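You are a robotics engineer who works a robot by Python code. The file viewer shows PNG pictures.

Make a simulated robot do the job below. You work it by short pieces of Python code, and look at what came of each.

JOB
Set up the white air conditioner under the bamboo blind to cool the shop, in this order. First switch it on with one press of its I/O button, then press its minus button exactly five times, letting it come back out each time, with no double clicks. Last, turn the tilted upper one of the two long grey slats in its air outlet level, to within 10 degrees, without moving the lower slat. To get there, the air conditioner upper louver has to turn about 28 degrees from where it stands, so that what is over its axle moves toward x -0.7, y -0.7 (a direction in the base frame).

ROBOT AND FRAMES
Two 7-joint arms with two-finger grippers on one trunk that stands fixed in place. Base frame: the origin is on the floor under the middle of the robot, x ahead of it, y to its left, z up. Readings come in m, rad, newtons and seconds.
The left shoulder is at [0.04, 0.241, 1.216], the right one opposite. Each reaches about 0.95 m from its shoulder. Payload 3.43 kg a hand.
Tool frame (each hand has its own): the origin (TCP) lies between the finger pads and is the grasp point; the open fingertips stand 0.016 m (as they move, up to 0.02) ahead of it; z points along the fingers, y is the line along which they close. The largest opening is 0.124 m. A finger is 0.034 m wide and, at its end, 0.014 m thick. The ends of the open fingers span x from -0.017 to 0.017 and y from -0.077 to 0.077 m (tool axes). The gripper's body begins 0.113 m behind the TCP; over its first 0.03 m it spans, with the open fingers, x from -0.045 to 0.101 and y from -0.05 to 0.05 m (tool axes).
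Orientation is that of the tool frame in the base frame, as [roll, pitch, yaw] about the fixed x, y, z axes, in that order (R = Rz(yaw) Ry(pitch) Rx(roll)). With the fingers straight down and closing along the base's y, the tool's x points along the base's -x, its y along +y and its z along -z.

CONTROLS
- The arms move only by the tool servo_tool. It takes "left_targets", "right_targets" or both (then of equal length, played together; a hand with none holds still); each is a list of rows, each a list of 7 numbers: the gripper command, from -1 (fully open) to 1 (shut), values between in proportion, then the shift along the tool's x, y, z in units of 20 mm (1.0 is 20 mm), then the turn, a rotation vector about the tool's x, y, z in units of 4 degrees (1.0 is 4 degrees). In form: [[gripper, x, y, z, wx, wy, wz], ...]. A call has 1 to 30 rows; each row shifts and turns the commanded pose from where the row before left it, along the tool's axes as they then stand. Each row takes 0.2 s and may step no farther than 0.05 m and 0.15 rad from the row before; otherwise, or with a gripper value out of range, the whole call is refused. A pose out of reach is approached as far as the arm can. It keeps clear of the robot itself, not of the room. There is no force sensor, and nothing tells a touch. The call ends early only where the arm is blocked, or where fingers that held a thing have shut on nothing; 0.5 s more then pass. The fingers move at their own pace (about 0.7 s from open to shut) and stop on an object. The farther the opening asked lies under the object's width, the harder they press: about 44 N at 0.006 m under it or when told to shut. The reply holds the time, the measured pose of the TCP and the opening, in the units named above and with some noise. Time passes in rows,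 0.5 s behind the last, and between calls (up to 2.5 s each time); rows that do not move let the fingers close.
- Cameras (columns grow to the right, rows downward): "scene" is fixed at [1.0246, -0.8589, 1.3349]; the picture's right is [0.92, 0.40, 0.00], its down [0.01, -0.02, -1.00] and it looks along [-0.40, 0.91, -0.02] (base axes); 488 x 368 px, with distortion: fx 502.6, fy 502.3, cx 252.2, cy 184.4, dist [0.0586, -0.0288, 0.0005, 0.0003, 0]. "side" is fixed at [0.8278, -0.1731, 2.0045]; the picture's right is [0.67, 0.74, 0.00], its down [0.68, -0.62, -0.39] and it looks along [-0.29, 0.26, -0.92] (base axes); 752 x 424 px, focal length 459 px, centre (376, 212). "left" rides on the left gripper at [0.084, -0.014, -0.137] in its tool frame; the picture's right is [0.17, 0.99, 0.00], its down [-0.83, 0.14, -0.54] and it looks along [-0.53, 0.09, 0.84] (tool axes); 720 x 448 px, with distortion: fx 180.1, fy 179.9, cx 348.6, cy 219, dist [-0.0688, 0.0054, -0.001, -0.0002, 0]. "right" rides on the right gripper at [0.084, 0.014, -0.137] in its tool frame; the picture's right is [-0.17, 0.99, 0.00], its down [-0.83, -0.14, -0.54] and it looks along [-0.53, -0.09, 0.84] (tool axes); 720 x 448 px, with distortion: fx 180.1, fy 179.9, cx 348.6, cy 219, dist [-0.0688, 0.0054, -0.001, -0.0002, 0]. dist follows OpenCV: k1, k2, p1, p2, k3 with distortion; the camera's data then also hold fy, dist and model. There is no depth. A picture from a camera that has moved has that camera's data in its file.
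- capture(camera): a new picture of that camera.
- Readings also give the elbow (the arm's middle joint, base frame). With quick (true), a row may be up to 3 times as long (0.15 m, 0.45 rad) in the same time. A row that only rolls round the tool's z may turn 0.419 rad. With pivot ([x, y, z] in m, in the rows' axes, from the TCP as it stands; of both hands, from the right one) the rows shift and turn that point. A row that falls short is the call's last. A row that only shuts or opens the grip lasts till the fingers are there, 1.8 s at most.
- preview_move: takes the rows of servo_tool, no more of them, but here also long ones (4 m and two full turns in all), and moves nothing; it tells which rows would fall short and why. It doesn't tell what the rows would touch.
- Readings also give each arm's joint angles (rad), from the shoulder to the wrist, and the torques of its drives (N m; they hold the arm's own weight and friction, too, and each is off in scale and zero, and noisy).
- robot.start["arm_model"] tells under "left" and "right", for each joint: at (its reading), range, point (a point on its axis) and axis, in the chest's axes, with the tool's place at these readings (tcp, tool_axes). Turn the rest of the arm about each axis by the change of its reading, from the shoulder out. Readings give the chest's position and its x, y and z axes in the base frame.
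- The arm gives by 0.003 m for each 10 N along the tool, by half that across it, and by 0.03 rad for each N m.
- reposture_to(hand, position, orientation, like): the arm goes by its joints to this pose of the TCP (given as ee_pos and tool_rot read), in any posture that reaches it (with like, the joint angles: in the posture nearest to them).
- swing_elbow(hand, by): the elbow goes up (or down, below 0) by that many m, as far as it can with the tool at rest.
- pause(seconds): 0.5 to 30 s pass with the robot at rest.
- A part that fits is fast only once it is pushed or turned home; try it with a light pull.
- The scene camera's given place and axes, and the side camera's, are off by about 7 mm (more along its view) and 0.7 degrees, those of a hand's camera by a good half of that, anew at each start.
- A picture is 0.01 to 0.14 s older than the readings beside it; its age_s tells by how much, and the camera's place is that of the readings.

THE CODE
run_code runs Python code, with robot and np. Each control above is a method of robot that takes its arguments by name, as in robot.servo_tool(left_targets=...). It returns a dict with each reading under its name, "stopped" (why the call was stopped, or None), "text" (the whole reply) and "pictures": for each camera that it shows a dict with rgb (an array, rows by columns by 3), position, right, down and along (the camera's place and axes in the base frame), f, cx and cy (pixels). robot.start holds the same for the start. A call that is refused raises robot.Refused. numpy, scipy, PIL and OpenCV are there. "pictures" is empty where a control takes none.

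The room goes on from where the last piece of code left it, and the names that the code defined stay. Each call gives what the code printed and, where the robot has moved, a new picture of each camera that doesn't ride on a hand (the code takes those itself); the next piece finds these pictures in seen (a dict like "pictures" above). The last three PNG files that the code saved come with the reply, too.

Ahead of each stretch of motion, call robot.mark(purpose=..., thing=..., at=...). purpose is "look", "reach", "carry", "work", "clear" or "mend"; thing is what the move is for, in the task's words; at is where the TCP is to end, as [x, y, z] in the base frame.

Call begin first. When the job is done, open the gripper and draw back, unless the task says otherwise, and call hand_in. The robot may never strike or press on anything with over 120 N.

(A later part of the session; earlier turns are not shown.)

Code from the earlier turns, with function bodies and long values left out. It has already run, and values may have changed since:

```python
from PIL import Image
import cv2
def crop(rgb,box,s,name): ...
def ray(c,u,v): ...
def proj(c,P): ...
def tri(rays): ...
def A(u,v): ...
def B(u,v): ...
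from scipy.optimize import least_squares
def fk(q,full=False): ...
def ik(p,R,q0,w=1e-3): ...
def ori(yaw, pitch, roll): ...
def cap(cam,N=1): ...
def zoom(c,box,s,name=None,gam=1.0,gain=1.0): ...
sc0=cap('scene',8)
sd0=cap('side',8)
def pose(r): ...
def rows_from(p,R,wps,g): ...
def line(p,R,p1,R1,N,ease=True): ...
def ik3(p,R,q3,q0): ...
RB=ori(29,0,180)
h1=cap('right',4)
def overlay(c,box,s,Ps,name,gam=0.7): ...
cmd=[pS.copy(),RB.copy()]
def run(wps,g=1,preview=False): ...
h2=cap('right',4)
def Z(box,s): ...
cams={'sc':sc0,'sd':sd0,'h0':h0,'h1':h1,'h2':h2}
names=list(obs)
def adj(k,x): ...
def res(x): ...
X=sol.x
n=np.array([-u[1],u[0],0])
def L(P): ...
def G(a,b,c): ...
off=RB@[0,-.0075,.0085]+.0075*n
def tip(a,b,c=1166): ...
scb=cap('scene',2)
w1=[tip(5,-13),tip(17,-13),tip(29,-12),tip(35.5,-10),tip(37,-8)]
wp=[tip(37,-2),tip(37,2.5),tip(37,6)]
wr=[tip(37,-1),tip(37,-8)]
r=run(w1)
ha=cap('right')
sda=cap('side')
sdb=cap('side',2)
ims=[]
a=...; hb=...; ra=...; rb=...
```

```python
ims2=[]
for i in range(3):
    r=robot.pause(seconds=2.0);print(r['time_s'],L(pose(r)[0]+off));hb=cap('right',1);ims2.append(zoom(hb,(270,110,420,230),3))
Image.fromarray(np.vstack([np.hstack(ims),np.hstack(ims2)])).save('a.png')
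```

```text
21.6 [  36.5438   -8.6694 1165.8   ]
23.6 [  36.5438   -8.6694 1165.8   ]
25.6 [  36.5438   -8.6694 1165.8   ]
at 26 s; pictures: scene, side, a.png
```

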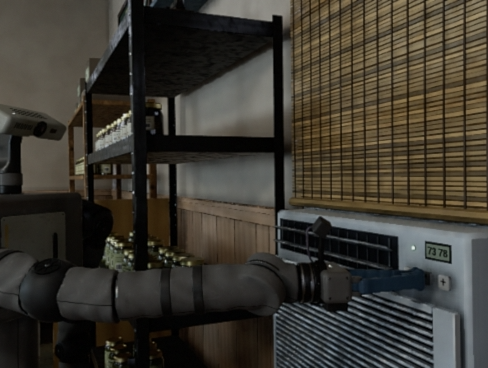

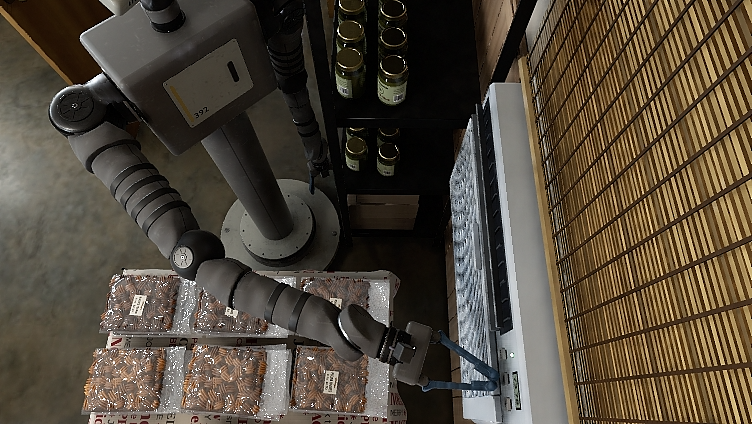

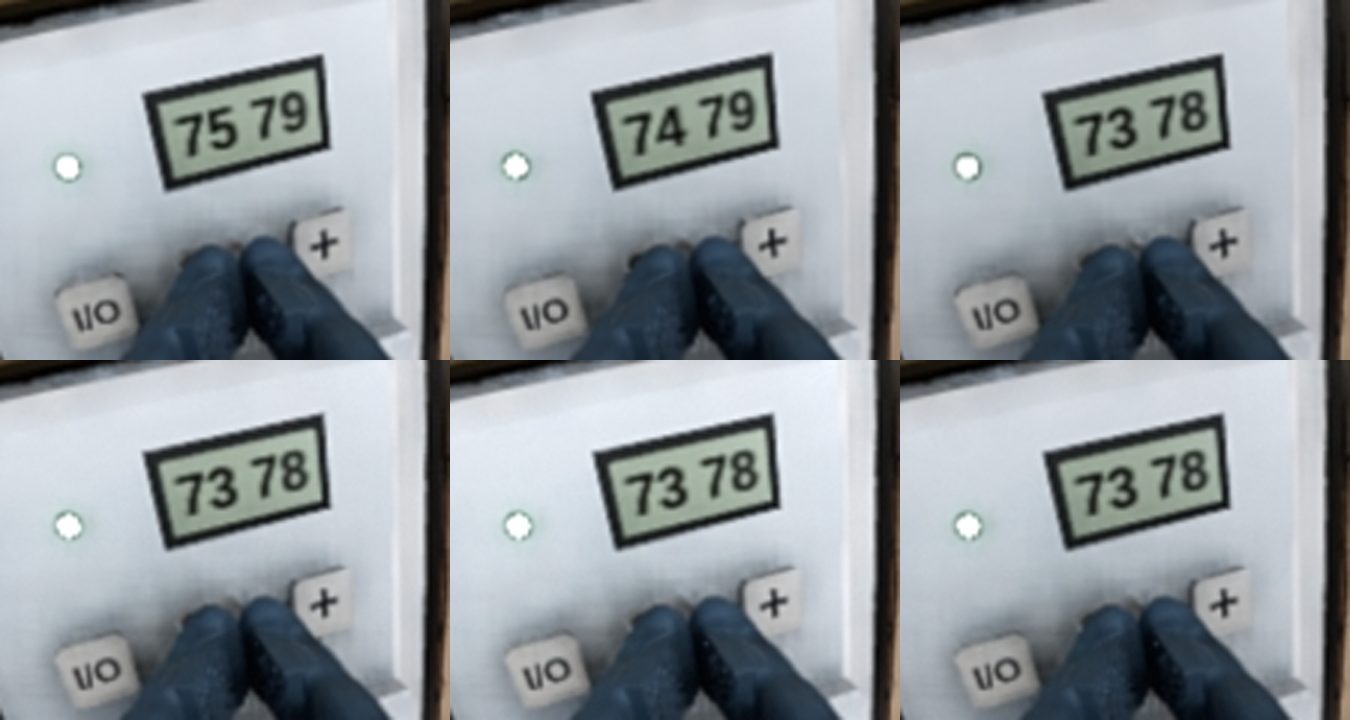

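```python
r=robot.pause(seconds=5.0);r3=r;h3=cap('right',4);sc3=cap('scene',6);sd3=cap('side',6)
zoom(h3,(0,60,480,330),3,'a.png')
def res2(x):
    P={nm:x[18+3*j:21+3*j] for j,nm in enumerate(names)}
    e=[P['outTR'][2]-P['outTL'][2],P['outBR'][2]-P['outBL'][2],*(P['outTR']-P['outBR'])[:2],*(P['outTL']-P['outBL'])[:2],P['dTL'][2]-P['dTR'][2],P['dBL'][2]-P['dBR'][2]]
    return np.r_[res(x),np.array(e)/0.0001]
X=least_squares(res2,X,loss='soft_l1',x_scale=0.001).x
W={nm:X[18+3*j:21+3*j] for j,nm in enumerate(names)}
for k in W: print(k,L(W[k]).round(1))
def fix(c,kind):
    key={'scene':'sc','side':'sd'}.get(kind,'tmp');old=cams.get(key);cams[key]=c;o=adj(key,X)
    if old is not None: cams[key]=old
    else: del cams[key]
    return o
from scipy.ndimage import map_coordinates
def unwrap(c,us,ss,ctr=(-8,1186)):
    cl=L(c['position'])[1:];dv=np.array(ctr)-cl;dv/=np.linalg.norm(dv);pv=np.array([-dv[1],dv[0]])
    Pq=np.array([[G(a,*(np.array(ctr)+s*pv)) for a in us] for s in ss]);uv=proj(c,Pq.reshape(-1,3))
    g=c['avg'].mean(2);return map_coordinates(g,[uv[:,1],uv[:,0]],order=3).reshape(len(ss),len(us)),cl,pv
us=np.arange(-260,-20,1.0);ss=np.arange(50,-50,-.25)
V={'sc':fix(sc0,'scene'),'sd':fix(sd0,'side'),'h1':fix(h1,'h'),'h2':fix(h2,'h')}
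U={k:unwrap(c,us,ss) for k,c in V.items()}
for k in U: print(k,U[k][1],U[k][2])
im=np.hstack([U[k][0] for k in U]);Image.fromarray((255*np.clip(im/255,0,1)**.6).astype(np.uint8)).resize((1440,800),Image.BICUBIC).save('b.png')
```

```text
led [   5.6    7.6 1210.8]
outTR [ -34.8    7.7 1225.2]
outBR [ -34.9    7.7 1146.4]
dTL [  32.1    8.2 1225.2]
dTR [  89.3    8.2 1225.2]
dBR [  89.5    8.8 1196. ]
dBL [  32.     8.4 1196. ]
io [   0.2   -0.1 1165.3]
plus [  80.3    0.2 1166.4]
minus [  40.    -0.  1169.7]
outTL [-504.5    6.4 1225.2]
outBL [-504.5    6.4 1146.4]
sc [-587.3268 1335.2211] [0.2494 0.9684]
sd [-219.223  2003.5194] [0.9682 0.2502]
h1 [-281.5092 1239.9565] [0.1935 0.9811]
h2 [-174.2979 1248.5545] [0.3521 0.936 ]
at 31 s; pictures: scene, side, a.png, b.png
```

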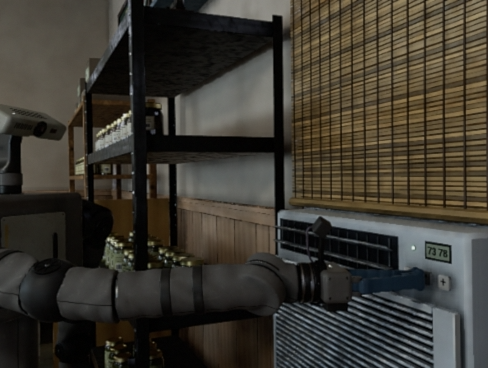

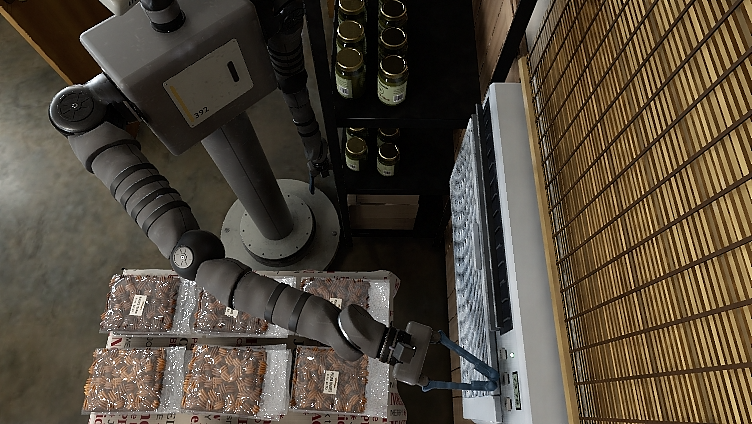

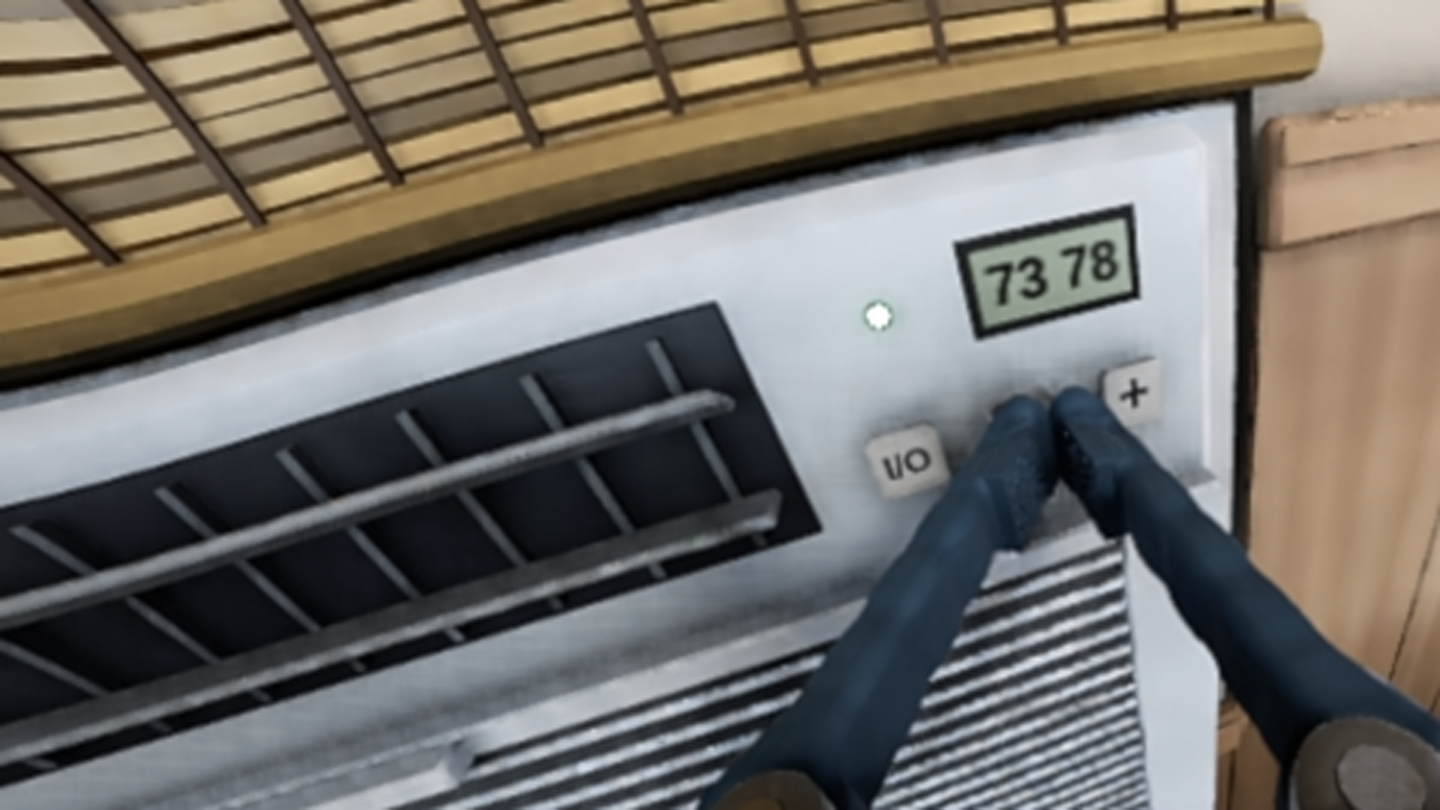

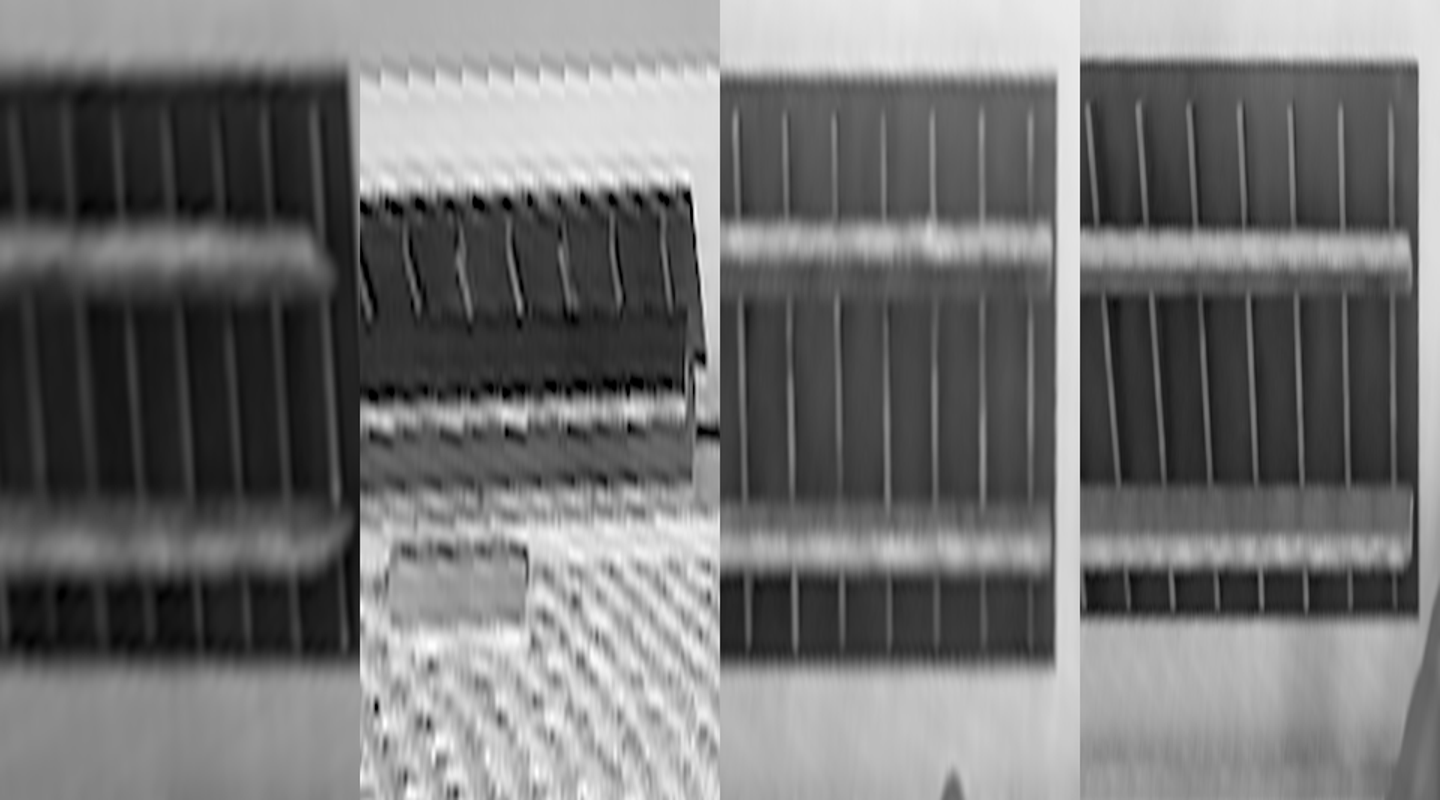

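```python
import time
log=[]
def watch(dt,N):
    for i in range(N):
        t0=time.time();r=robot.pause(seconds=dt);t1=time.time();c=cap('right',1);t2=time.time()
        log.append((r['time_s'],c['avg'][120:180,310:390].copy()));print(r['time_s'],round(t1-t0,2),round(t2-t1,2),r['right_ee_pos'])
def sheet(lg,name,cols=6):
    T=[]
    for t,a in lg:
        b=cv2.resize(a.astype(np.uint8),None,fx=3,fy=3,interpolation=cv2.INTER_CUBIC);cv2.putText(b,str(t),(4,16),0,.55,(255,0,0),1);T.append(b)
    while len(T)%cols:T.append(T[0]*0)
    Image.fromarray(np.vstack([np.hstack(T[i:i+cols]) for i in range(0,len(T),cols)])).save(name)
watch(3.0,6); sheet(log,'a.png')
```

```text
33.6 3.64 1.55 [0.9269, -0.0014, 1.1658]
36.6 3.33 1.73 [0.9269, -0.0014, 1.1658]
39.6 3.72 1.56 [0.9269, -0.0014, 1.1658]
42.6 3.79 1.54 [0.9269, -0.0014, 1.1658]
45.6 3.71 1.58 [0.9269, -0.0014, 1.1658]
48.6 3.6 1.51 [0.9269, -0.0014, 1.1658]
at 49 s; pictures: scene, side, a.png
```

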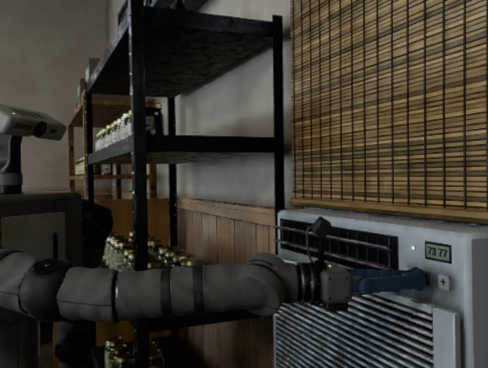

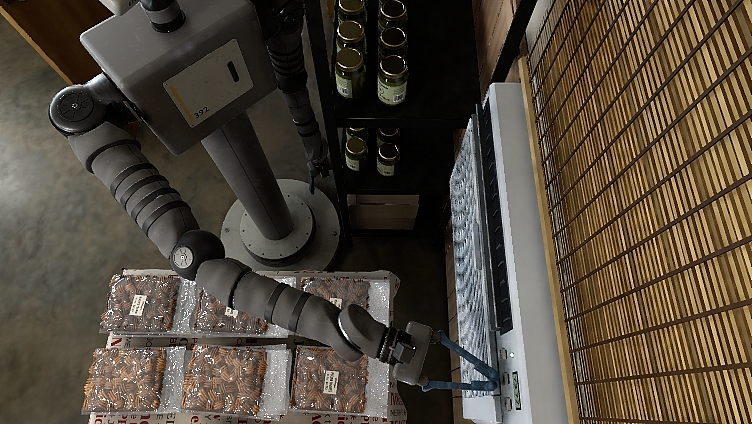

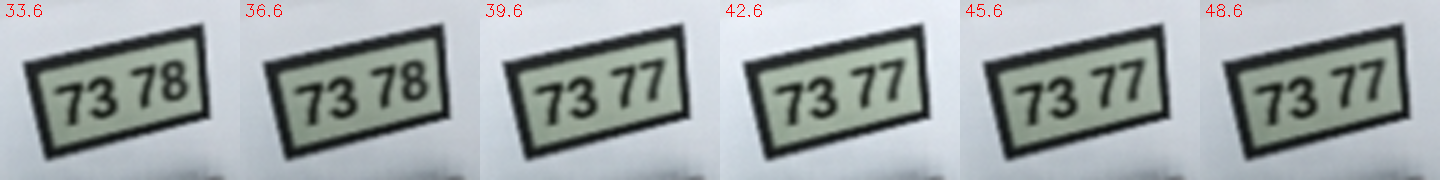

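```python
watch(4.0,12);sheet(log,'a.png')
```

```text
52.6 6.23 1.81 [0.9269, -0.0014, 1.1658]
56.6 4.96 1.56 [0.9269, -0.0014, 1.1658]
60.6 5.56 1.64 [0.9269, -0.0014, 1.1658]
64.6 6.42 1.82 [0.9269, -0.0014, 1.1658]
68.6 5.73 1.91 [0.9269, -0.0014, 1.1658]
72.6 5.48 1.71 [0.9269, -0.0014, 1.1658]
76.6 6.26 1.69 [0.9269, -0.0014, 1.1658]
80.6 5.32 2.21 [0.9269, -0.0014, 1.1658]
84.6 5.59 1.67 [0.9269, -0.0014, 1.1658]
88.6 5.54 2.05 [0.9269, -0.0014, 1.1658]
92.6 5.58 1.96 [0.9269, -0.0014, 1.1658]
96.6 5.29 1.58 [0.9269, -0.0014, 1.1658]
at 97 s; pictures: scene, side, a.png
```

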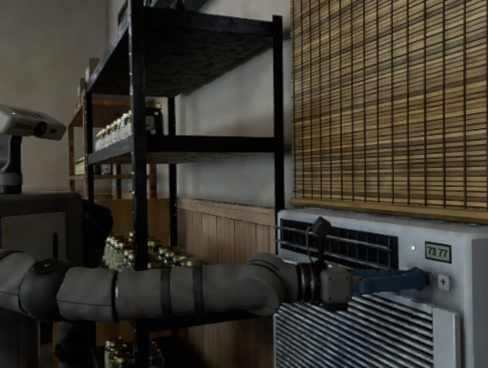

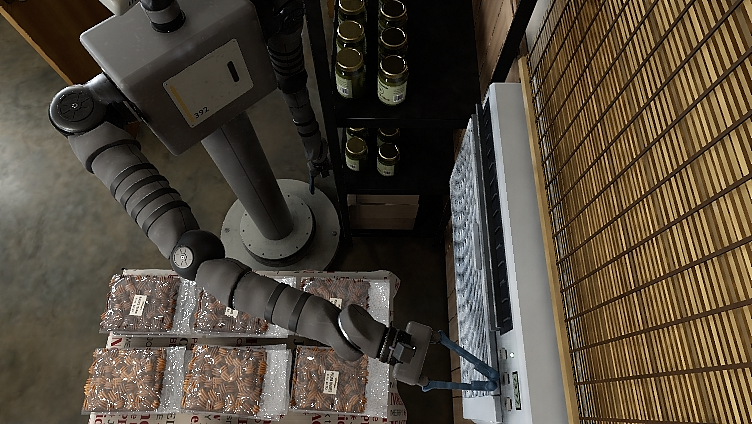

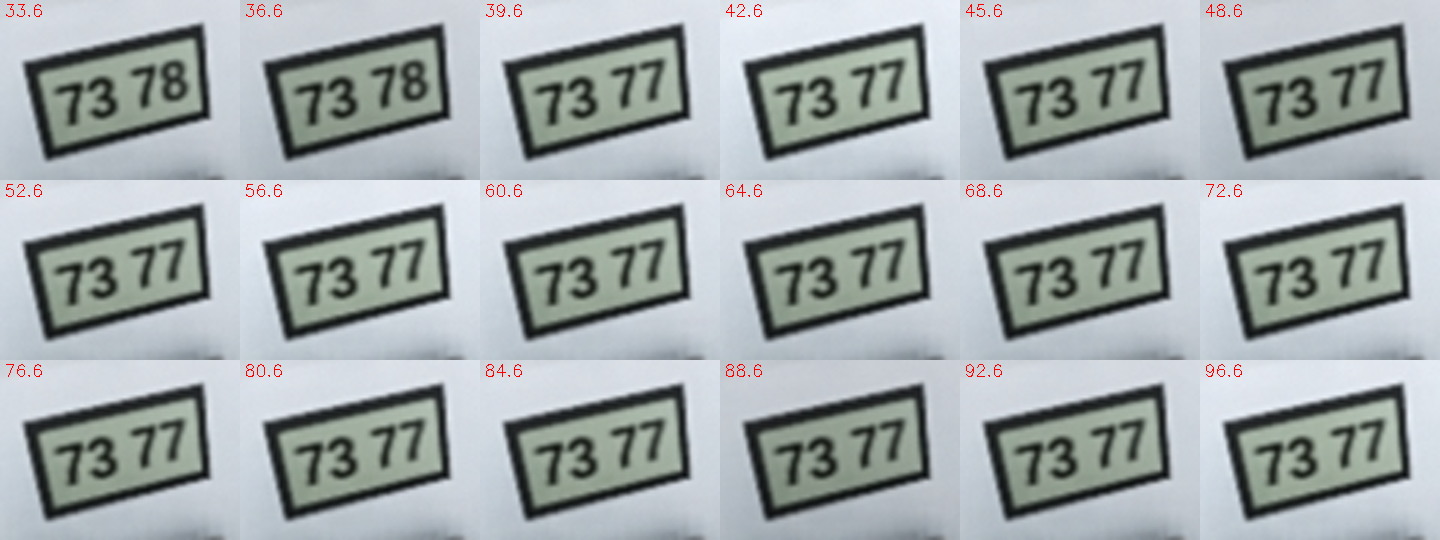

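```python
Image.fromarray(np.hstack([cv2.resize(a[40:200,130:345],None,fx=2.2,fy=2.2,interpolation=cv2.INTER_LANCZOS4) for a in ims])).save('a.png')
Q={'free io':[1.635,0.216,-1.885,0.953,-0.494,-0.33,-0.665],'press io':[1.567,0.11,-1.777,0.744,-0.682,-0.213,-0.625],'rel io':[1.606,0.175,-1.85,0.873,-0.552,-0.29,-0.654],
'f0':[1.415,0.101,-1.285,0.611,-1.169,0.038,-0.733],'p1':[1.37,-0.038,-0.881,0.414,-1.18,0.195,-1.203],'f1':[1.398,0.093,-1.222,0.604,-1.285,0.058,-0.688],
'p2':[1.358,-0.044,-0.817,0.422,-1.307,0.208,-1.145],'f2':[1.382,0.084,-1.161,0.602,-1.419,0.08,-0.623],'p3':[1.358,-0.045,-0.812,0.419,-1.307,0.208,-1.152],
'f3':[1.377,0.082,-1.143,0.6,-1.417,0.086,-0.644],'p4':[1.358,-0.044,-0.812,0.421,-1.307,0.209,-1.152],'f4':[1.382,0.087,-1.168,0.606,-1.424,0.077,-0.611]}
for k,q in Q.items(): print(k,L(fk(np.array(q))[0]+off).round(1))
for a,b in [('f0','p1'),('f1','p2'),('p2','f2'),('f2','p3')]:
    print(a,b,np.array([L(fk(np.array(Q[a])*(1-s)+np.array(Q[b])*s)[0]+off)[1] for s in np.linspace(0,1,11)]).round(1))
q=np.array(Q['p2'])
for j in range(7):
    dq=np.zeros(7);dq[j]=1e-3;print(j+1,(L(fk(q+dq)[0])-L(fk(q)[0])).round(3),'mm/mrad; stroke',round(Q['p2'][j]-Q['f1'][j],3))
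```

```text
free io [  -3.2  -23.  1169.5]
press io [  -1.6    4.6 1166.2]
rel io [  -2.2  -11.7 1165.7]
f0 [  38.    -8.6 1166.5]
p1 [  37.9    5.4 1166.4]
f1 [  39.1   -8.7 1166.6]
p2 [  37.7    5.2 1166.5]
f2 [  38.1   -7.8 1166.6]
p3 [  38.7    4.8 1166.3]
f3 [  38.7   -8.1 1166.3]
p4 [  38.6    4.7 1167. ]
f4 [  38.    -8.2 1165.8]
f0 p1 [-8.6 -6.9 -5.3 -3.8 -2.4 -1.1  0.2  1.5  2.7  4.1  5.4]
f1 p2 [-8.7 -7.1 -5.6 -4.2 -2.8 -1.5 -0.2  1.1  2.4  3.8  5.2]
p2 f2 [ 5.2  3.7  2.4  1.  -0.3 -1.5 -2.8 -4.  -5.2 -6.5 -7.8]
f2 p3 [-7.8 -6.5 -5.3 -4.1 -2.9 -1.7 -0.5  0.7  2.   3.4  4.8]
1 [0.036 0.034 0.897] mm/mrad; stroke -0.04
2 [ 0.787 -0.476 -0.053] mm/mrad; stroke -0.137
3 [ 0.133 -0.067  0.205] mm/mrad; stroke 0.405
4 [-0.371  0.168  0.405] mm/mrad; stroke -0.182
5 [-0.019  0.006  0.039] mm/mrad; stroke -0.022
6 [-0.184  0.058 -0.088] mm/mrad; stroke 0.15
7 [ 0. -0. -0.] mm/mrad; stroke -0.457
at 97 s; pictures: a.png
```

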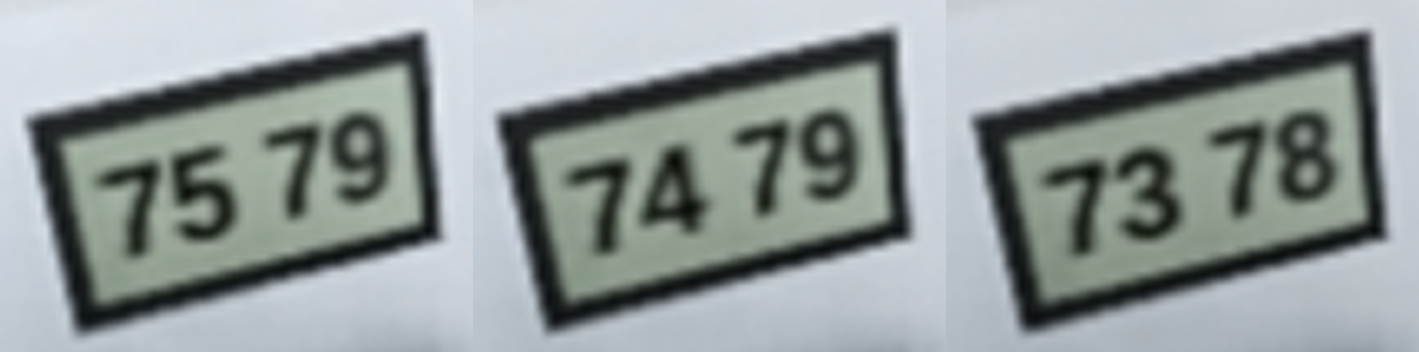

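```python
V['h3']=fix(h3,'h')
us=np.arange(-130,-55,1.0);U={k:unwrap(c,us,ss) for k,c in V.items()}
def plot(U,name):
    H=210;im=np.full((H*len(U),1400,3),255,np.uint8)
    for i,(k,(g,cl,pv)) in enumerate(U.items()):
        for s in range(-50,51,5):
            x=int((s+50)*14);cv2.line(im,(x,i*H),(x,i*H+H),(220,220,220),1);cv2.putText(im,str(s),(x,i*H+H-3),0,.35,(0,0,0))
        for pr,col in ((np.median(g,1),(200,0,0)),):
            cv2.polylines(im,[np.stack([(ss+50)*14,i*H+H-12-np.clip(pr,0,160)*1.2],1).astype(np.int32)],False,col,1)
        cv2.putText(im,k,(300,i*H+20),0,.6,(0,0,0))
    Image.fromarray(im).save(name)
plot(U,'a.png')
from scipy.signal import find_peaks
def edges(U):
    for k,(g,cl,pv) in U.items():
        pr=np.median(g,1);d=np.gradient(pr,ss);i=find_peaks(abs(d),height=1.2,prominence=.8)[0]
        print(k,cl.round(1),[(float(ss[j]),round(float(d[j]),1)) for j in i])
edges(U)
```

```text
sc [-587.3 1335.2] [(49.5, 3.2), (41.75, 32.6), (37.5, -2.0), (25.75, 1.5), (20.75, -23.0), (17.0, 17.2), (13.25, 7.6), (-12.75, -9.7), (-17.0, -19.9), (-21.0, 22.5), (-25.0, -1.8), (-29.0, 1.7), (-33.5, -30.2), (-38.0, 2.2), (-47.25, 3.5)]
sd [-219.2 2003.5] [(45.0, -2.6), (43.25, 13.8), (41.25, -49.6), (38.75, 10.4), (37.25, -3.1), (32.5, -5.2), (30.75, 19.1), (28.75, -26.2), (26.5, 95.0), (24.25, -8.4), (23.25, 12.2), (21.25, -2.4), (19.0, -1.8), (17.25, 1.3), (16.0, 1.3), (13.75, -2.5), (12.0, 7.4), (8.75, -3.6), (7.25, 1.2), (5.25, -2.3), (2.75, 11.1), (0.25, -73.8), (-2.5, 69.1), (-5.0, -16.0), (-8.75, 18.5), (-10.75, -59.1), (-13.0, 28.3), (-15.0, -71.2), (-16.75, 5.4), (-18.0, -12.6), (-20.25, 38.6), (-21.0, 25.9), (-21.75, -21.0), (-22.5, -23.1), (-23.0, 13.9), (-24.0, 20.6), (-24.75, -37.1), (-26.0, -14.3), (-26.5, 13.7), (-27.5, -14.3), (-28.25,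 15.5), (-30.0, -23.2), (-30.75, -5.5), (-31.25, 6.7), (-31.75, -11.3), (-32.5, -13.0), (-34.0, 29.8), (-34.75, -13.7), (-35.5, -17.9), (-36.25, -18.6), (-38.25, 41.8), (-39.5, -13.0), (-40.25, -11.2), (-41.5, -6.3), (-42.0, 4.4), (-42.75, 13.7), (-43.75, -12.3), (-44.75, -9.8), (-45.5, 9.6), (-47.0, -13.1), (-48.0, -8.3), (-49.25, 5.9)]
h1 [-281.5 1240. ] [(45.75, 2.9), (43.25, -2.3), (40.5, 67.7), (38.0, -4.7), (30.25, 1.9), (24.75, 3.7), (21.75, -51.6), (18.0, 46.2), (15.0, -3.3), (13.0, 4.7), (-9.5, 1.9), (-12.5, -12.2), (-17.0, -30.5), (-20.75, 44.5), (-24.0, -3.2), (-30.25, 2.7), (-33.5, -52.8), (-37.0, 1.9), (-39.5, 1.9), (-45.5, 6.4), (-47.5, 5.8)]
h2 [-174.3 1248.6] [(46.25, 3.3), (44.5, -1.4), (42.5, 98.2), (40.75, -11.6), (39.0, 2.3), (37.5, 1.6), (36.5, 1.9), (34.75, 2.2), (33.25, 1.7), (25.5, 2.6), (23.0, 4.7), (20.75, -60.5), (16.75, 45.9), (14.75, -2.9), (13.25, 14.3), (-8.5, 2.2), (-10.75, -26.3), (-13.0, -2.0), (-15.0, 2.0), (-17.0, -37.1), (-20.5, 54.9), (-23.0, -2.6), (-25.0, 3.0), (-27.5, -63.0), (-30.5, 5.1), (-33.5, 3.2), (-34.5, 1.9), (-35.5, 3.6), (-38.0, 4.7), (-40.25, 9.4), (-42.25, 7.0), (-43.75, 7.1), (-46.0, -4.0), (-47.25, -2.2), (-48.25, 2.1)]
h3 [-159.1 1246. ] [(46.75, 4.4), (45.0, -2.7), (43.25, 106.8), (41.75, -12.1), (39.25, 2.0), (37.5, 1.8), (36.5, 1.9), (34.5, 2.3), (33.5, 2.1), (31.25, 2.0), (27.0, 3.7), (26.25, 4.2), (24.25, 3.7), (23.25, 5.3), (21.5, -68.0), (17.0, 47.5), (15.25, -2.2), (13.75, 18.9), (8.75, 1.3), (3.0, 1.4), (1.75, -1.4), (0.0, 1.7), (-8.0, 1.6), (-10.0, -23.9), (-13.5, -2.0), (-16.5, -41.0), (-20.0, 66.1), (-24.0, 4.7), (-26.0, -77.0), (-28.0, 2.5), (-28.75, 3.1), (-30.25, 2.5), (-31.0, 1.7), (-36.25, 6.4), (-39.25, 9.5), (-41.5, 7.8), (-44.0, -4.3), (-45.0, -5.1), (-46.5, -4.5), (-49.0, -36.3)]
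at 97 s; pictures: a.png
```

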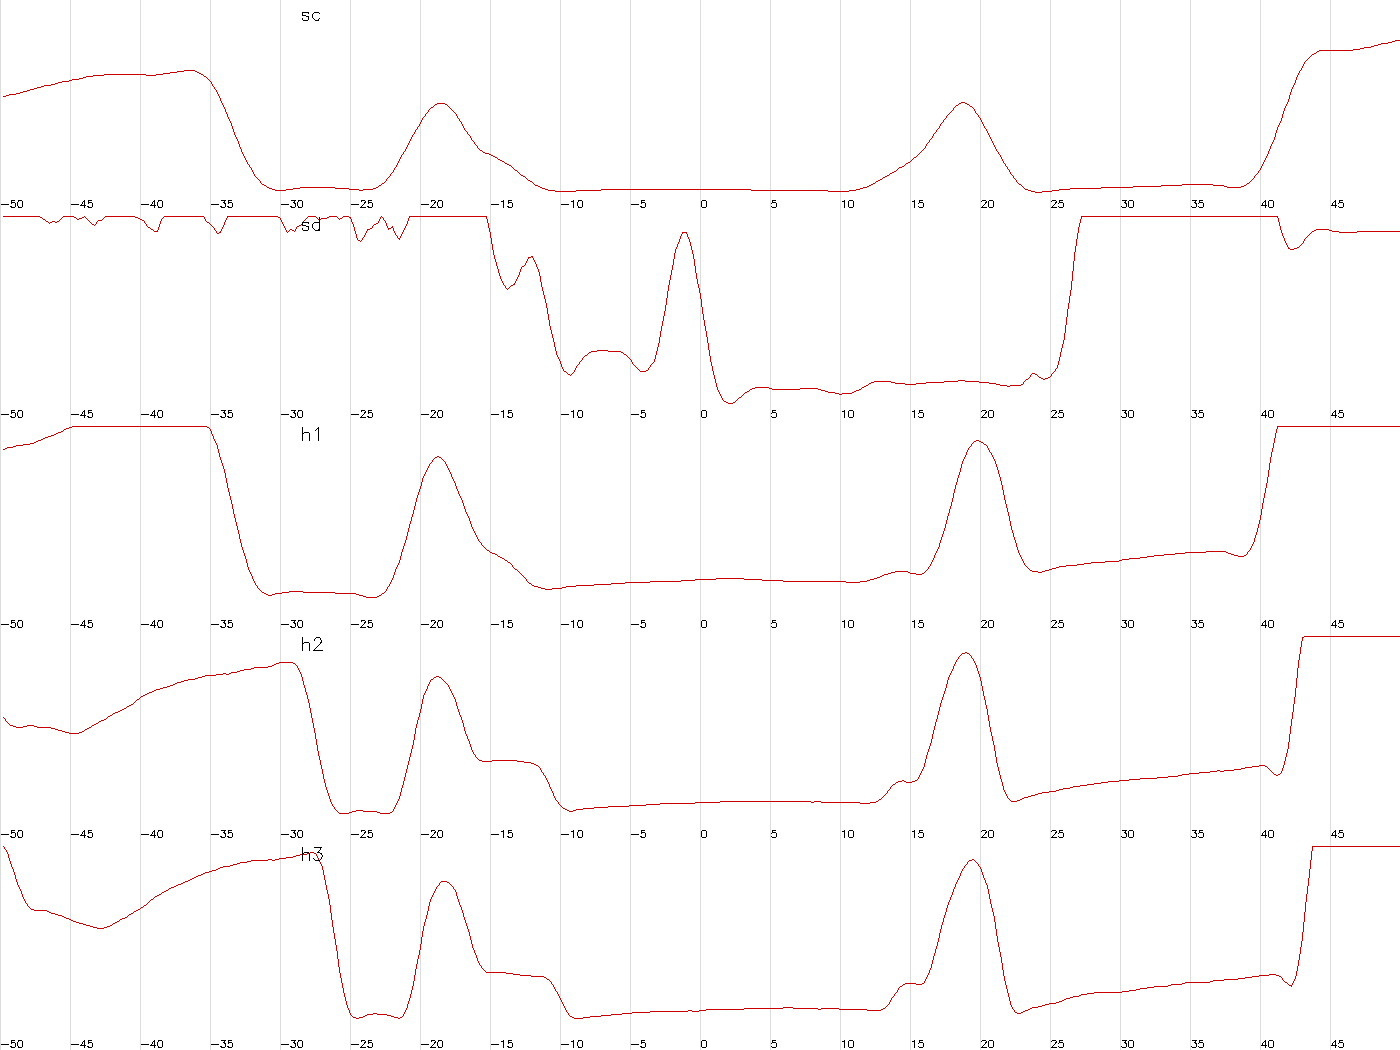

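```python
ctr=np.array([-8,1186.])
def s_of(P,cl,pv):
    dv=np.array([pv[1],-pv[0]]);return (P-cl)@pv*((ctr-cl)@dv)/((P-cl)@dv)
def corner(nc,zc,w,t,a,nm):
    a=np.radians(a);f=np.array([-np.cos(a),np.sin(a)]);t_=np.array([np.sin(a),np.cos(a)])
    return np.array([nc,zc])+(1 if nm[0]=='F' else -1)*w/2*f+(1 if nm[1]=='T' else -1)*t/2*t_
E={'sc':dict(uFT=20.75,uFB=17,uBB=13.25,lBT=-12.75,lFT=-17,lFB=-21,oT=41.75,oB=-33.5),
'sd':dict(uFT=.25,uFB=-2.5,uBT=12+3.5,lFT=-10.75,oT=26.5),
'h1':dict(uFT=21.75,uFB=18,uBB=13,lBT=-12.5,lFT=-17,lFB=-20.75,oT=40.5,oB=-33.5),
'h2':dict(uFT=20.75,uFB=16.75,uBB=13.25,lBT=-10.75,lFT=-17,lFB=-20.5,oT=42.5,oB=-27.5),
'h3':dict(uFT=21.5,uFB=17,uBB=13.75,lBT=-10,lFT=-16.5,lFB=-20,oT=43.25,oB=-26)}
del E['sd']['uBT']
def mod(x,nm):
    nc,z1,z2,w,t,a1,a2=x[:7]
    if nm=='oT':return np.array([7.5,1225.2])
    if nm=='oB':return np.array([7.5,1146.4])
    return corner(nc,z1 if nm[0]=='u' else z2,w,t,a1 if nm[0]=='u' else a2,nm[1:])
def rs(x): return np.r_[[s_of(mod(x,nm),U[k][1],U[k][2])+x[7+i]-s for i,k in enumerate(E) for nm,s in E[k].items()],0.3*x[7:]]
f=least_squares(rs,np.r_[-8,1202,1168,22,4,28,0,np.zeros(5)]);print(f.x.round(2),f.fun.round(1));XS=f.x
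print({nm:mod(XS,nm).round(1) for nm in ['uFT','uFB','uBT','uBB','lFT','lBT']},s_of(mod(XS,'uBT'),U['sd'][1],U['sd'][2]))
Ps=[G(a,*mod(XS,k+nm)) for k in 'ul' for nm in('FT','FB','BT','BB') for a in(-40,-499)]
overlay(V['sc'],(360,228,420,288),14,Ps,'a.png',.6);overlay(V['sd'],(480,305,525,345),20,Ps,'b.png',.5);overlay(V['h3'],(200,150,300,250),9,Ps,'c.png',.7)
```

```text
[  -9.36 1203.71 1169.26   13.01    4.01   29.9    -4.51   -0.12    0.54   -0.08    0.18    0.72] [ 0.  -0.1 -0.2  0.3  0.   0.2 -0.4  0.3  0.1  0.  -0.1 -0.1  0.1 -0.   0.  -0.2  0.1  0.  -0.2  0.3  0.1 -0.1  0.1 -0.  -0.1 -0.1 -0.3  0.4 -0.1
  0.1  0.1 -0.  -0.1 -0.  -0.4  0.3 -0.   0.2 -0.   0.1  0.2]
{'uFT': array([ -14. , 1208.7]), 'uFB': array([ -16. , 1205.2]), 'uBT': array([  -2.7, 1202.2]), 'uBB': array([  -4.7, 1198.7]), 'lFT': array([ -16. , 1170.7]), 'lBT': array([  -3. , 1171.8])} 9.318847701742778
at 97 s; pictures: a.png, b.png, c.png
```

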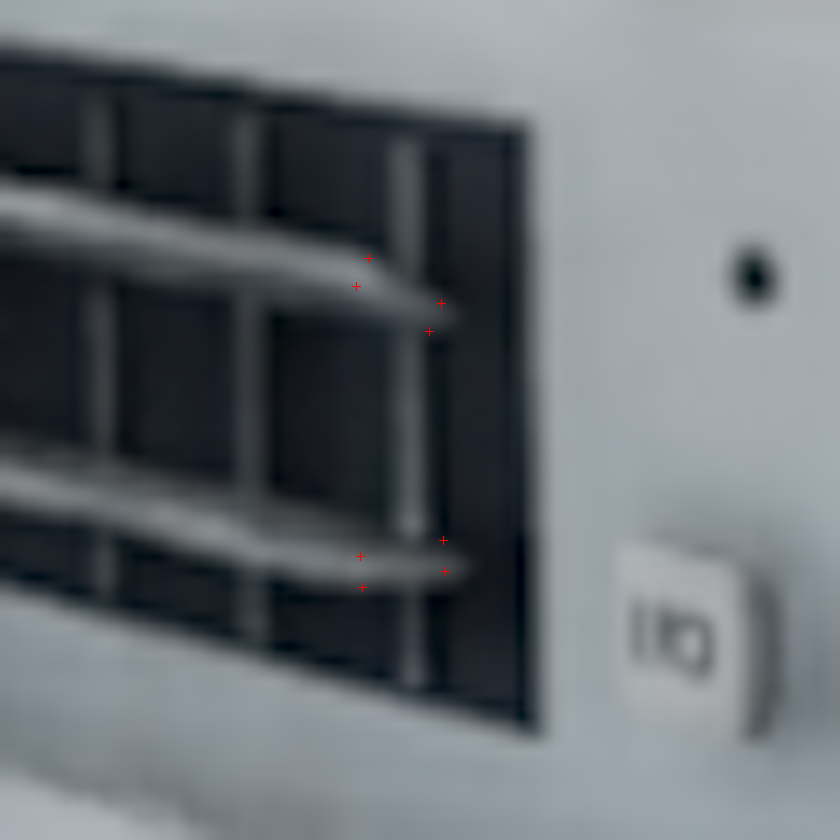

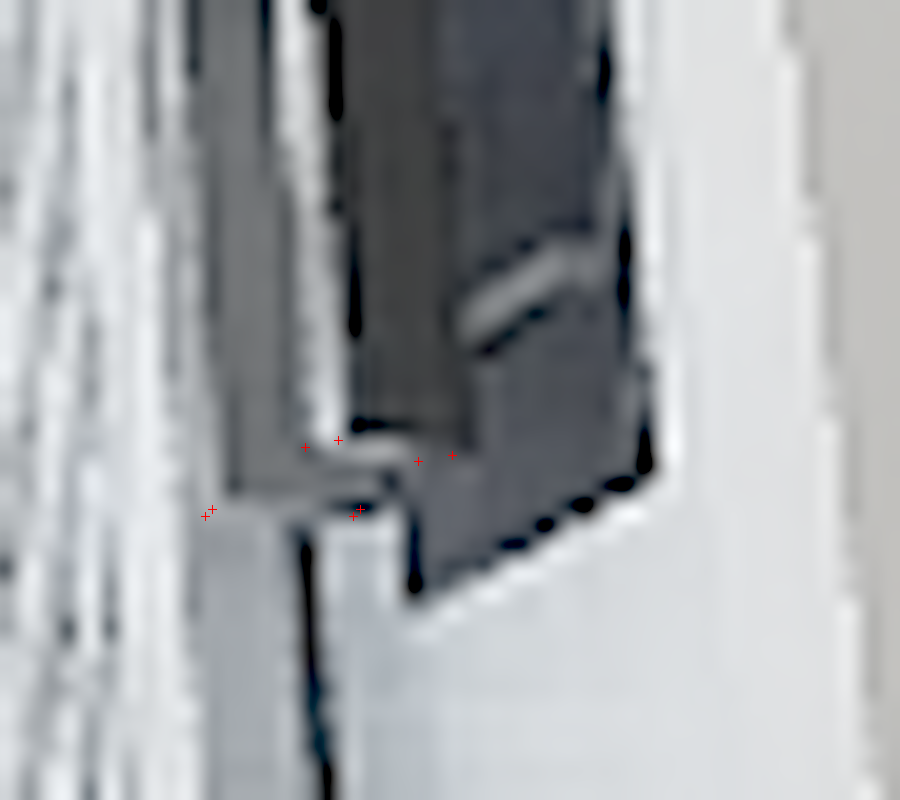

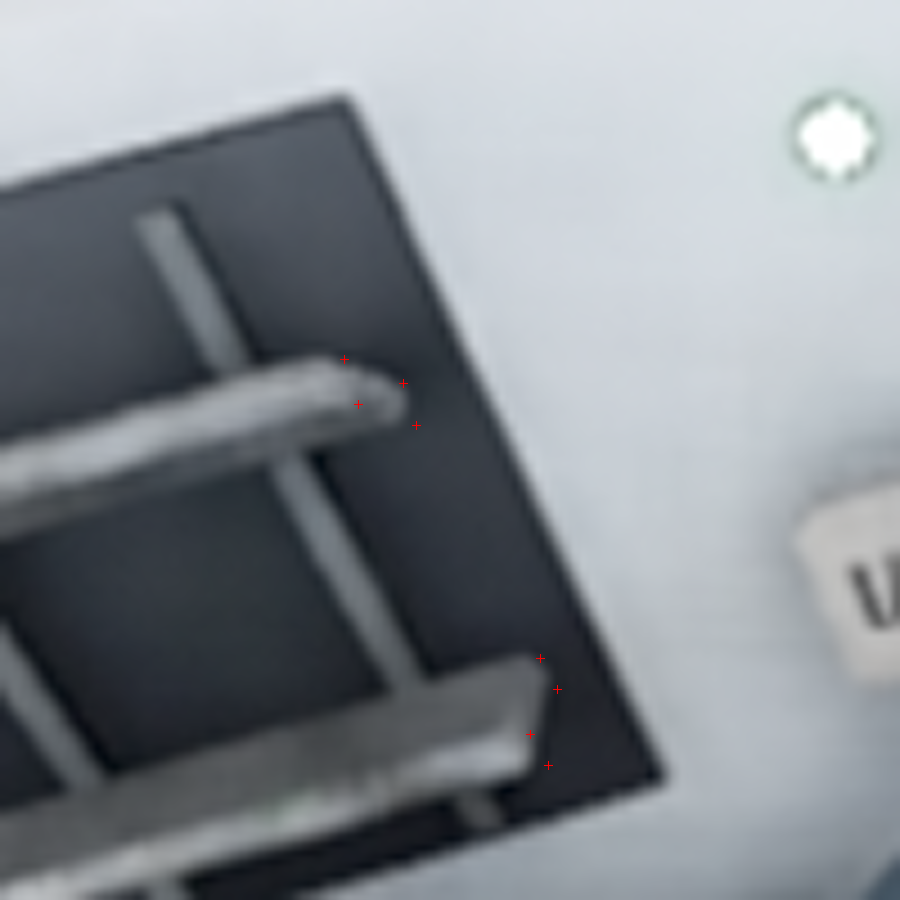

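```python
from scipy.interpolate import CubicSpline
KN=np.array([-.0100,-.0075,.0085])  # lower knob centre of the leading finger, radius ~7 mm
def knob(a,b,c,R): return (G(a,b,c+7)-R@KN,R)   # c = height of the knob's lowest point
def kpos(r):
    p,R=pose(r);return L(p+R@KN)-[0,0,7]
k0=L(cmd[0]+cmd[1]@KN)-[0,0,7];print(k0)
PIT=12;YAW=27
RL=ori(YAW,PIT,180)
ctrl=np.array([k0,[24,-28,1163],[0,-34,1188],[-30,-34,1211],[-65,-26,1222],[-95,-18,1221],[-110,-15.5,1213]])
sl=np.r_[0,np.cumsum(np.linalg.norm(np.diff(ctrl,axis=0),axis=1))];cs=CubicSpline(sl/sl[-1],ctrl)
N=12;wa=[]
for i in range(1,N+1):
    s=i/N;s=.5*s+.5*(3*s*s-2*s**3);e=1-(1-s)**2;wa.append(knob(*cs(s),ori(29+(YAW-29)*e,PIT*e,180)))
q=np.array(Q['f4'])
for a,b in wa:
    q,e=ik(a,b,q);print((L(a+b@KN)-[0,0,7]).round(1),q.round(2),round(e,4))
print(run(wp+wr+wa+[knob(-110,-15.5,1200,RL)],preview=True))
```

```text
[  37.   -15.5 1149. ]
[  32.   -21.8 1154.3] [ 1.3   0.09 -0.91  0.72 -2.15  0.23 -0.2 ] 0.0
[  24.6  -27.7 1162.3] [ 1.27  0.1  -0.84  0.81 -2.4   0.34 -0.07] 0.0
[  14.9  -31.7 1172.8] [ 1.27  0.11 -0.81  0.89 -2.54  0.45  0.01] 0.0
[   3.1  -33.7 1185. ] [ 1.28  0.12 -0.81  0.95 -2.63  0.55  0.07] 0.0
[ -10.5  -34.7 1197.5] [ 1.29  0.12 -0.82  1.   -2.7   0.64  0.11] 0.0
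[ -25.7  -34.4 1208.6] [ 1.31  0.11 -0.83  1.05 -2.75  0.72  0.14] 0.0
[ -42.4  -31.8 1216.5] [ 1.33  0.1  -0.84  1.08 -2.8   0.79  0.18] 0.0
[ -59.6  -27.5 1221.1] [ 1.34  0.08 -0.86  1.1  -2.84  0.84  0.21] 0.0
[ -76.1  -22.9 1223.1] [ 1.38  0.1  -0.96  1.11 -2.84  0.85  0.31] 0.0
[ -90.6  -19.  1222.1] [ 1.42  0.11 -1.05  1.13 -2.84  0.85  0.42] 0.0
[-102.1  -16.6 1218.2] [ 1.46  0.12 -1.14  1.15 -2.84  0.84  0.52] 0.0
[-110.   -15.5 1213. ] [ 1.49  0.13 -1.23  1.17 -2.84  0.82  0.61] 0.0
every row is in reach
at 97 s; pictures: scene, side
```

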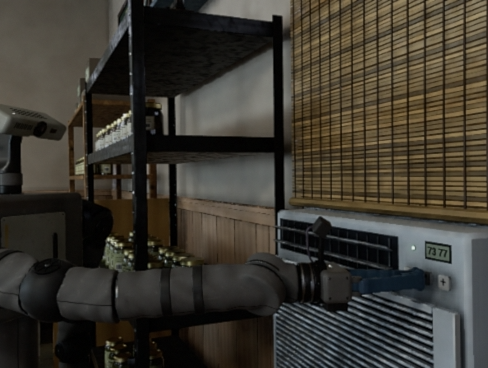

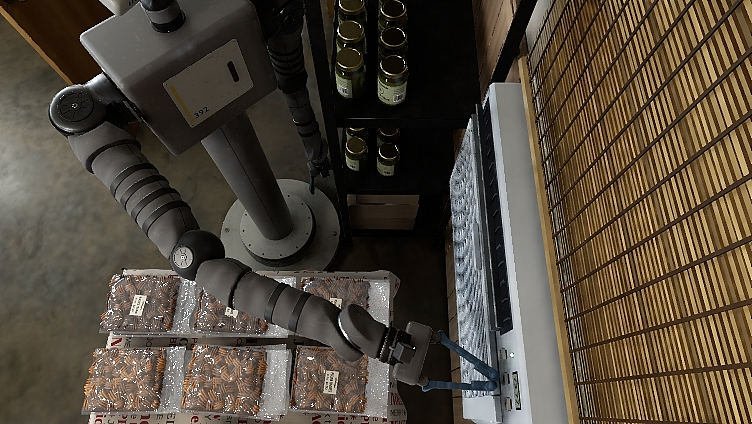

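```python
robot.mark(purpose='work',thing='minus button of the air conditioner',at=[float(x) for x in wp[-1][0]])
ra=run(wp);print(L(pose(ra)[0]+off));ha=cap('right')
rb=run(wr);print(L(pose(rb)[0]+off));hb=cap('right',2)
Image.fromarray(np.hstack([zoom(ha,(270,80,450,230),4),zoom(hb,(270,80,450,230),4)])).save('a.png')
def arc(YAW,PIT,N=12):
    k0=L(cmd[0]+cmd[1]@KN)-[0,0,7]
    ctrl=np.array([k0,[25,-28,1164],[3,-34,1190],[-24,-33,1212],[-52,-26,1222],[-76,-18,1221],[-88,-15.5,1213]])
    sl=np.r_[0,np.cumsum(np.linalg.norm(np.diff(ctrl,axis=0),axis=1))];cs=CubicSpline(sl/sl[-1],ctrl);wa=[]
    for i in range(1,N+1):
        s=i/N;s=.5*s+.5*(3*s*s-2*s**3);e=1-(1-s)**2;wa.append(knob(*cs(s),ori(29+(YAW-29)*e,PIT*e,180)))
    return wa
for YAW,PIT in [(22,15),(18,15),(18,20),(22,22)]:
    q=np.array(rb['right_joint angles'])
    for a,b in arc(YAW,PIT): q,e=ik(a,b,q)
    print(YAW,PIT,q.round(2))
```

```text
stopped None t 97.8 p [0.9351 0.0075 1.1663] err mm (u,n,z) [-0.6 -2.6  0.3] rot [ 0.0003  0.0015 -0.0024] open 0.0
 q [1.354, -0.042, -0.808, 0.431, -1.349, 0.208, -1.114] tau [29.88, -2.4, 3.12, 7.23, 0.35, -0.19, 0.0]
[  36.381     3.4312 1166.3   ]
stopped None t 99.0 p [ 0.9278 -0.0006  1.1652] err mm (u,n,z) [-0.4  0.5 -0.8] rot [-0.0017  0.0023 -0.0016] open 0.0
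 q [1.372, 0.086, -1.134, 0.611, -1.499, 0.087, -0.572] tau [29.85, 0.07, 5.25, 4.91, -0.06, -0.74, 0.04]
[  36.6475   -7.4697 1165.2   ]
22 15 [ 1.54  0.1  -1.25  1.09 -2.84  0.9   0.61]
18 15 [ 1.64  0.09 -1.44  1.08 -2.84  0.92  0.82]
18 20 [ 1.57  0.04 -1.22  1.01 -2.84  1.05  0.53]
22 22 [ 1.49  0.   -1.01  0.98 -2.84  1.08  0.28]
at 99 s; pictures: scene, side, a.png
```

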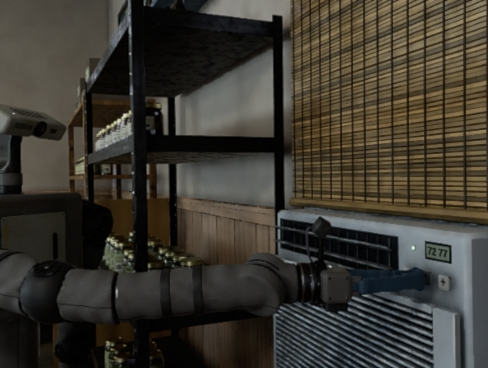

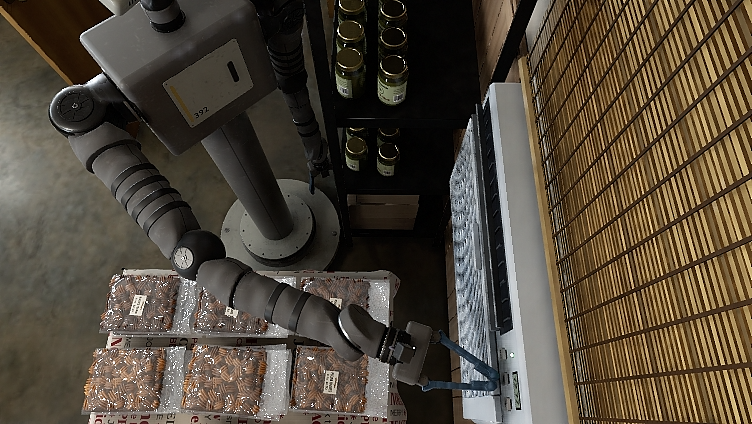

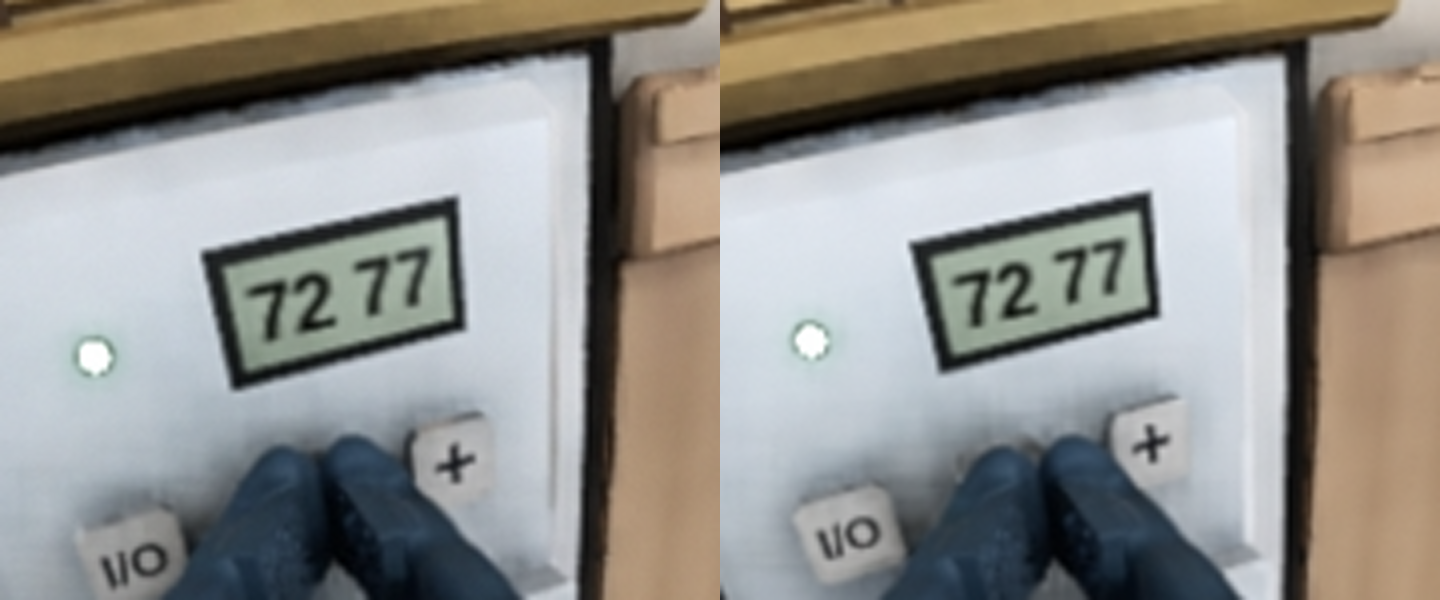

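```python
for YAW,PIT in [(33,10),(38,10),(38,15),(42,10)]:
    q=np.array(rb['right_joint angles']);w=arc(YAW,PIT);qq=[]
    for a,b in w: q,e=ik(a,b,q);qq.append(q)
    print(YAW,PIT,q.round(2),e,np.abs(np.diff([rb['right_joint angles']]+qq,axis=0)).max(0).round(2),run(w+[knob(-88,-15.5,1200,w[-1][1])],preview=True))
```

```text
33 10 [ 1.37  0.11 -0.98  1.09 -2.66  0.71  0.22] 6.28497127011353e-07 [0.04 0.02 0.14 0.08 0.5  0.1  0.33] every row is in reach
38 10 [ 1.46  0.16 -1.14  1.04 -2.34  0.57  0.15] 1.1375583008773394e-06 [0.02 0.03 0.05 0.07 0.36 0.07 0.29] every row is in reach
38 15 [ 1.53  0.15 -1.21  0.99 -2.22  0.64  0.09] 1.0614928035476896e-06 [0.03 0.03 0.05 0.07 0.38 0.08 0.31] every row is in reach
42 10 [ 1.54  0.19 -1.32  0.99 -1.96  0.43  0.01] 2.200415020681245e-06 [0.03 0.04 0.04 0.07 0.21 0.06 0.24] every row is in reach
at 99 s; pictures: scene, side
```

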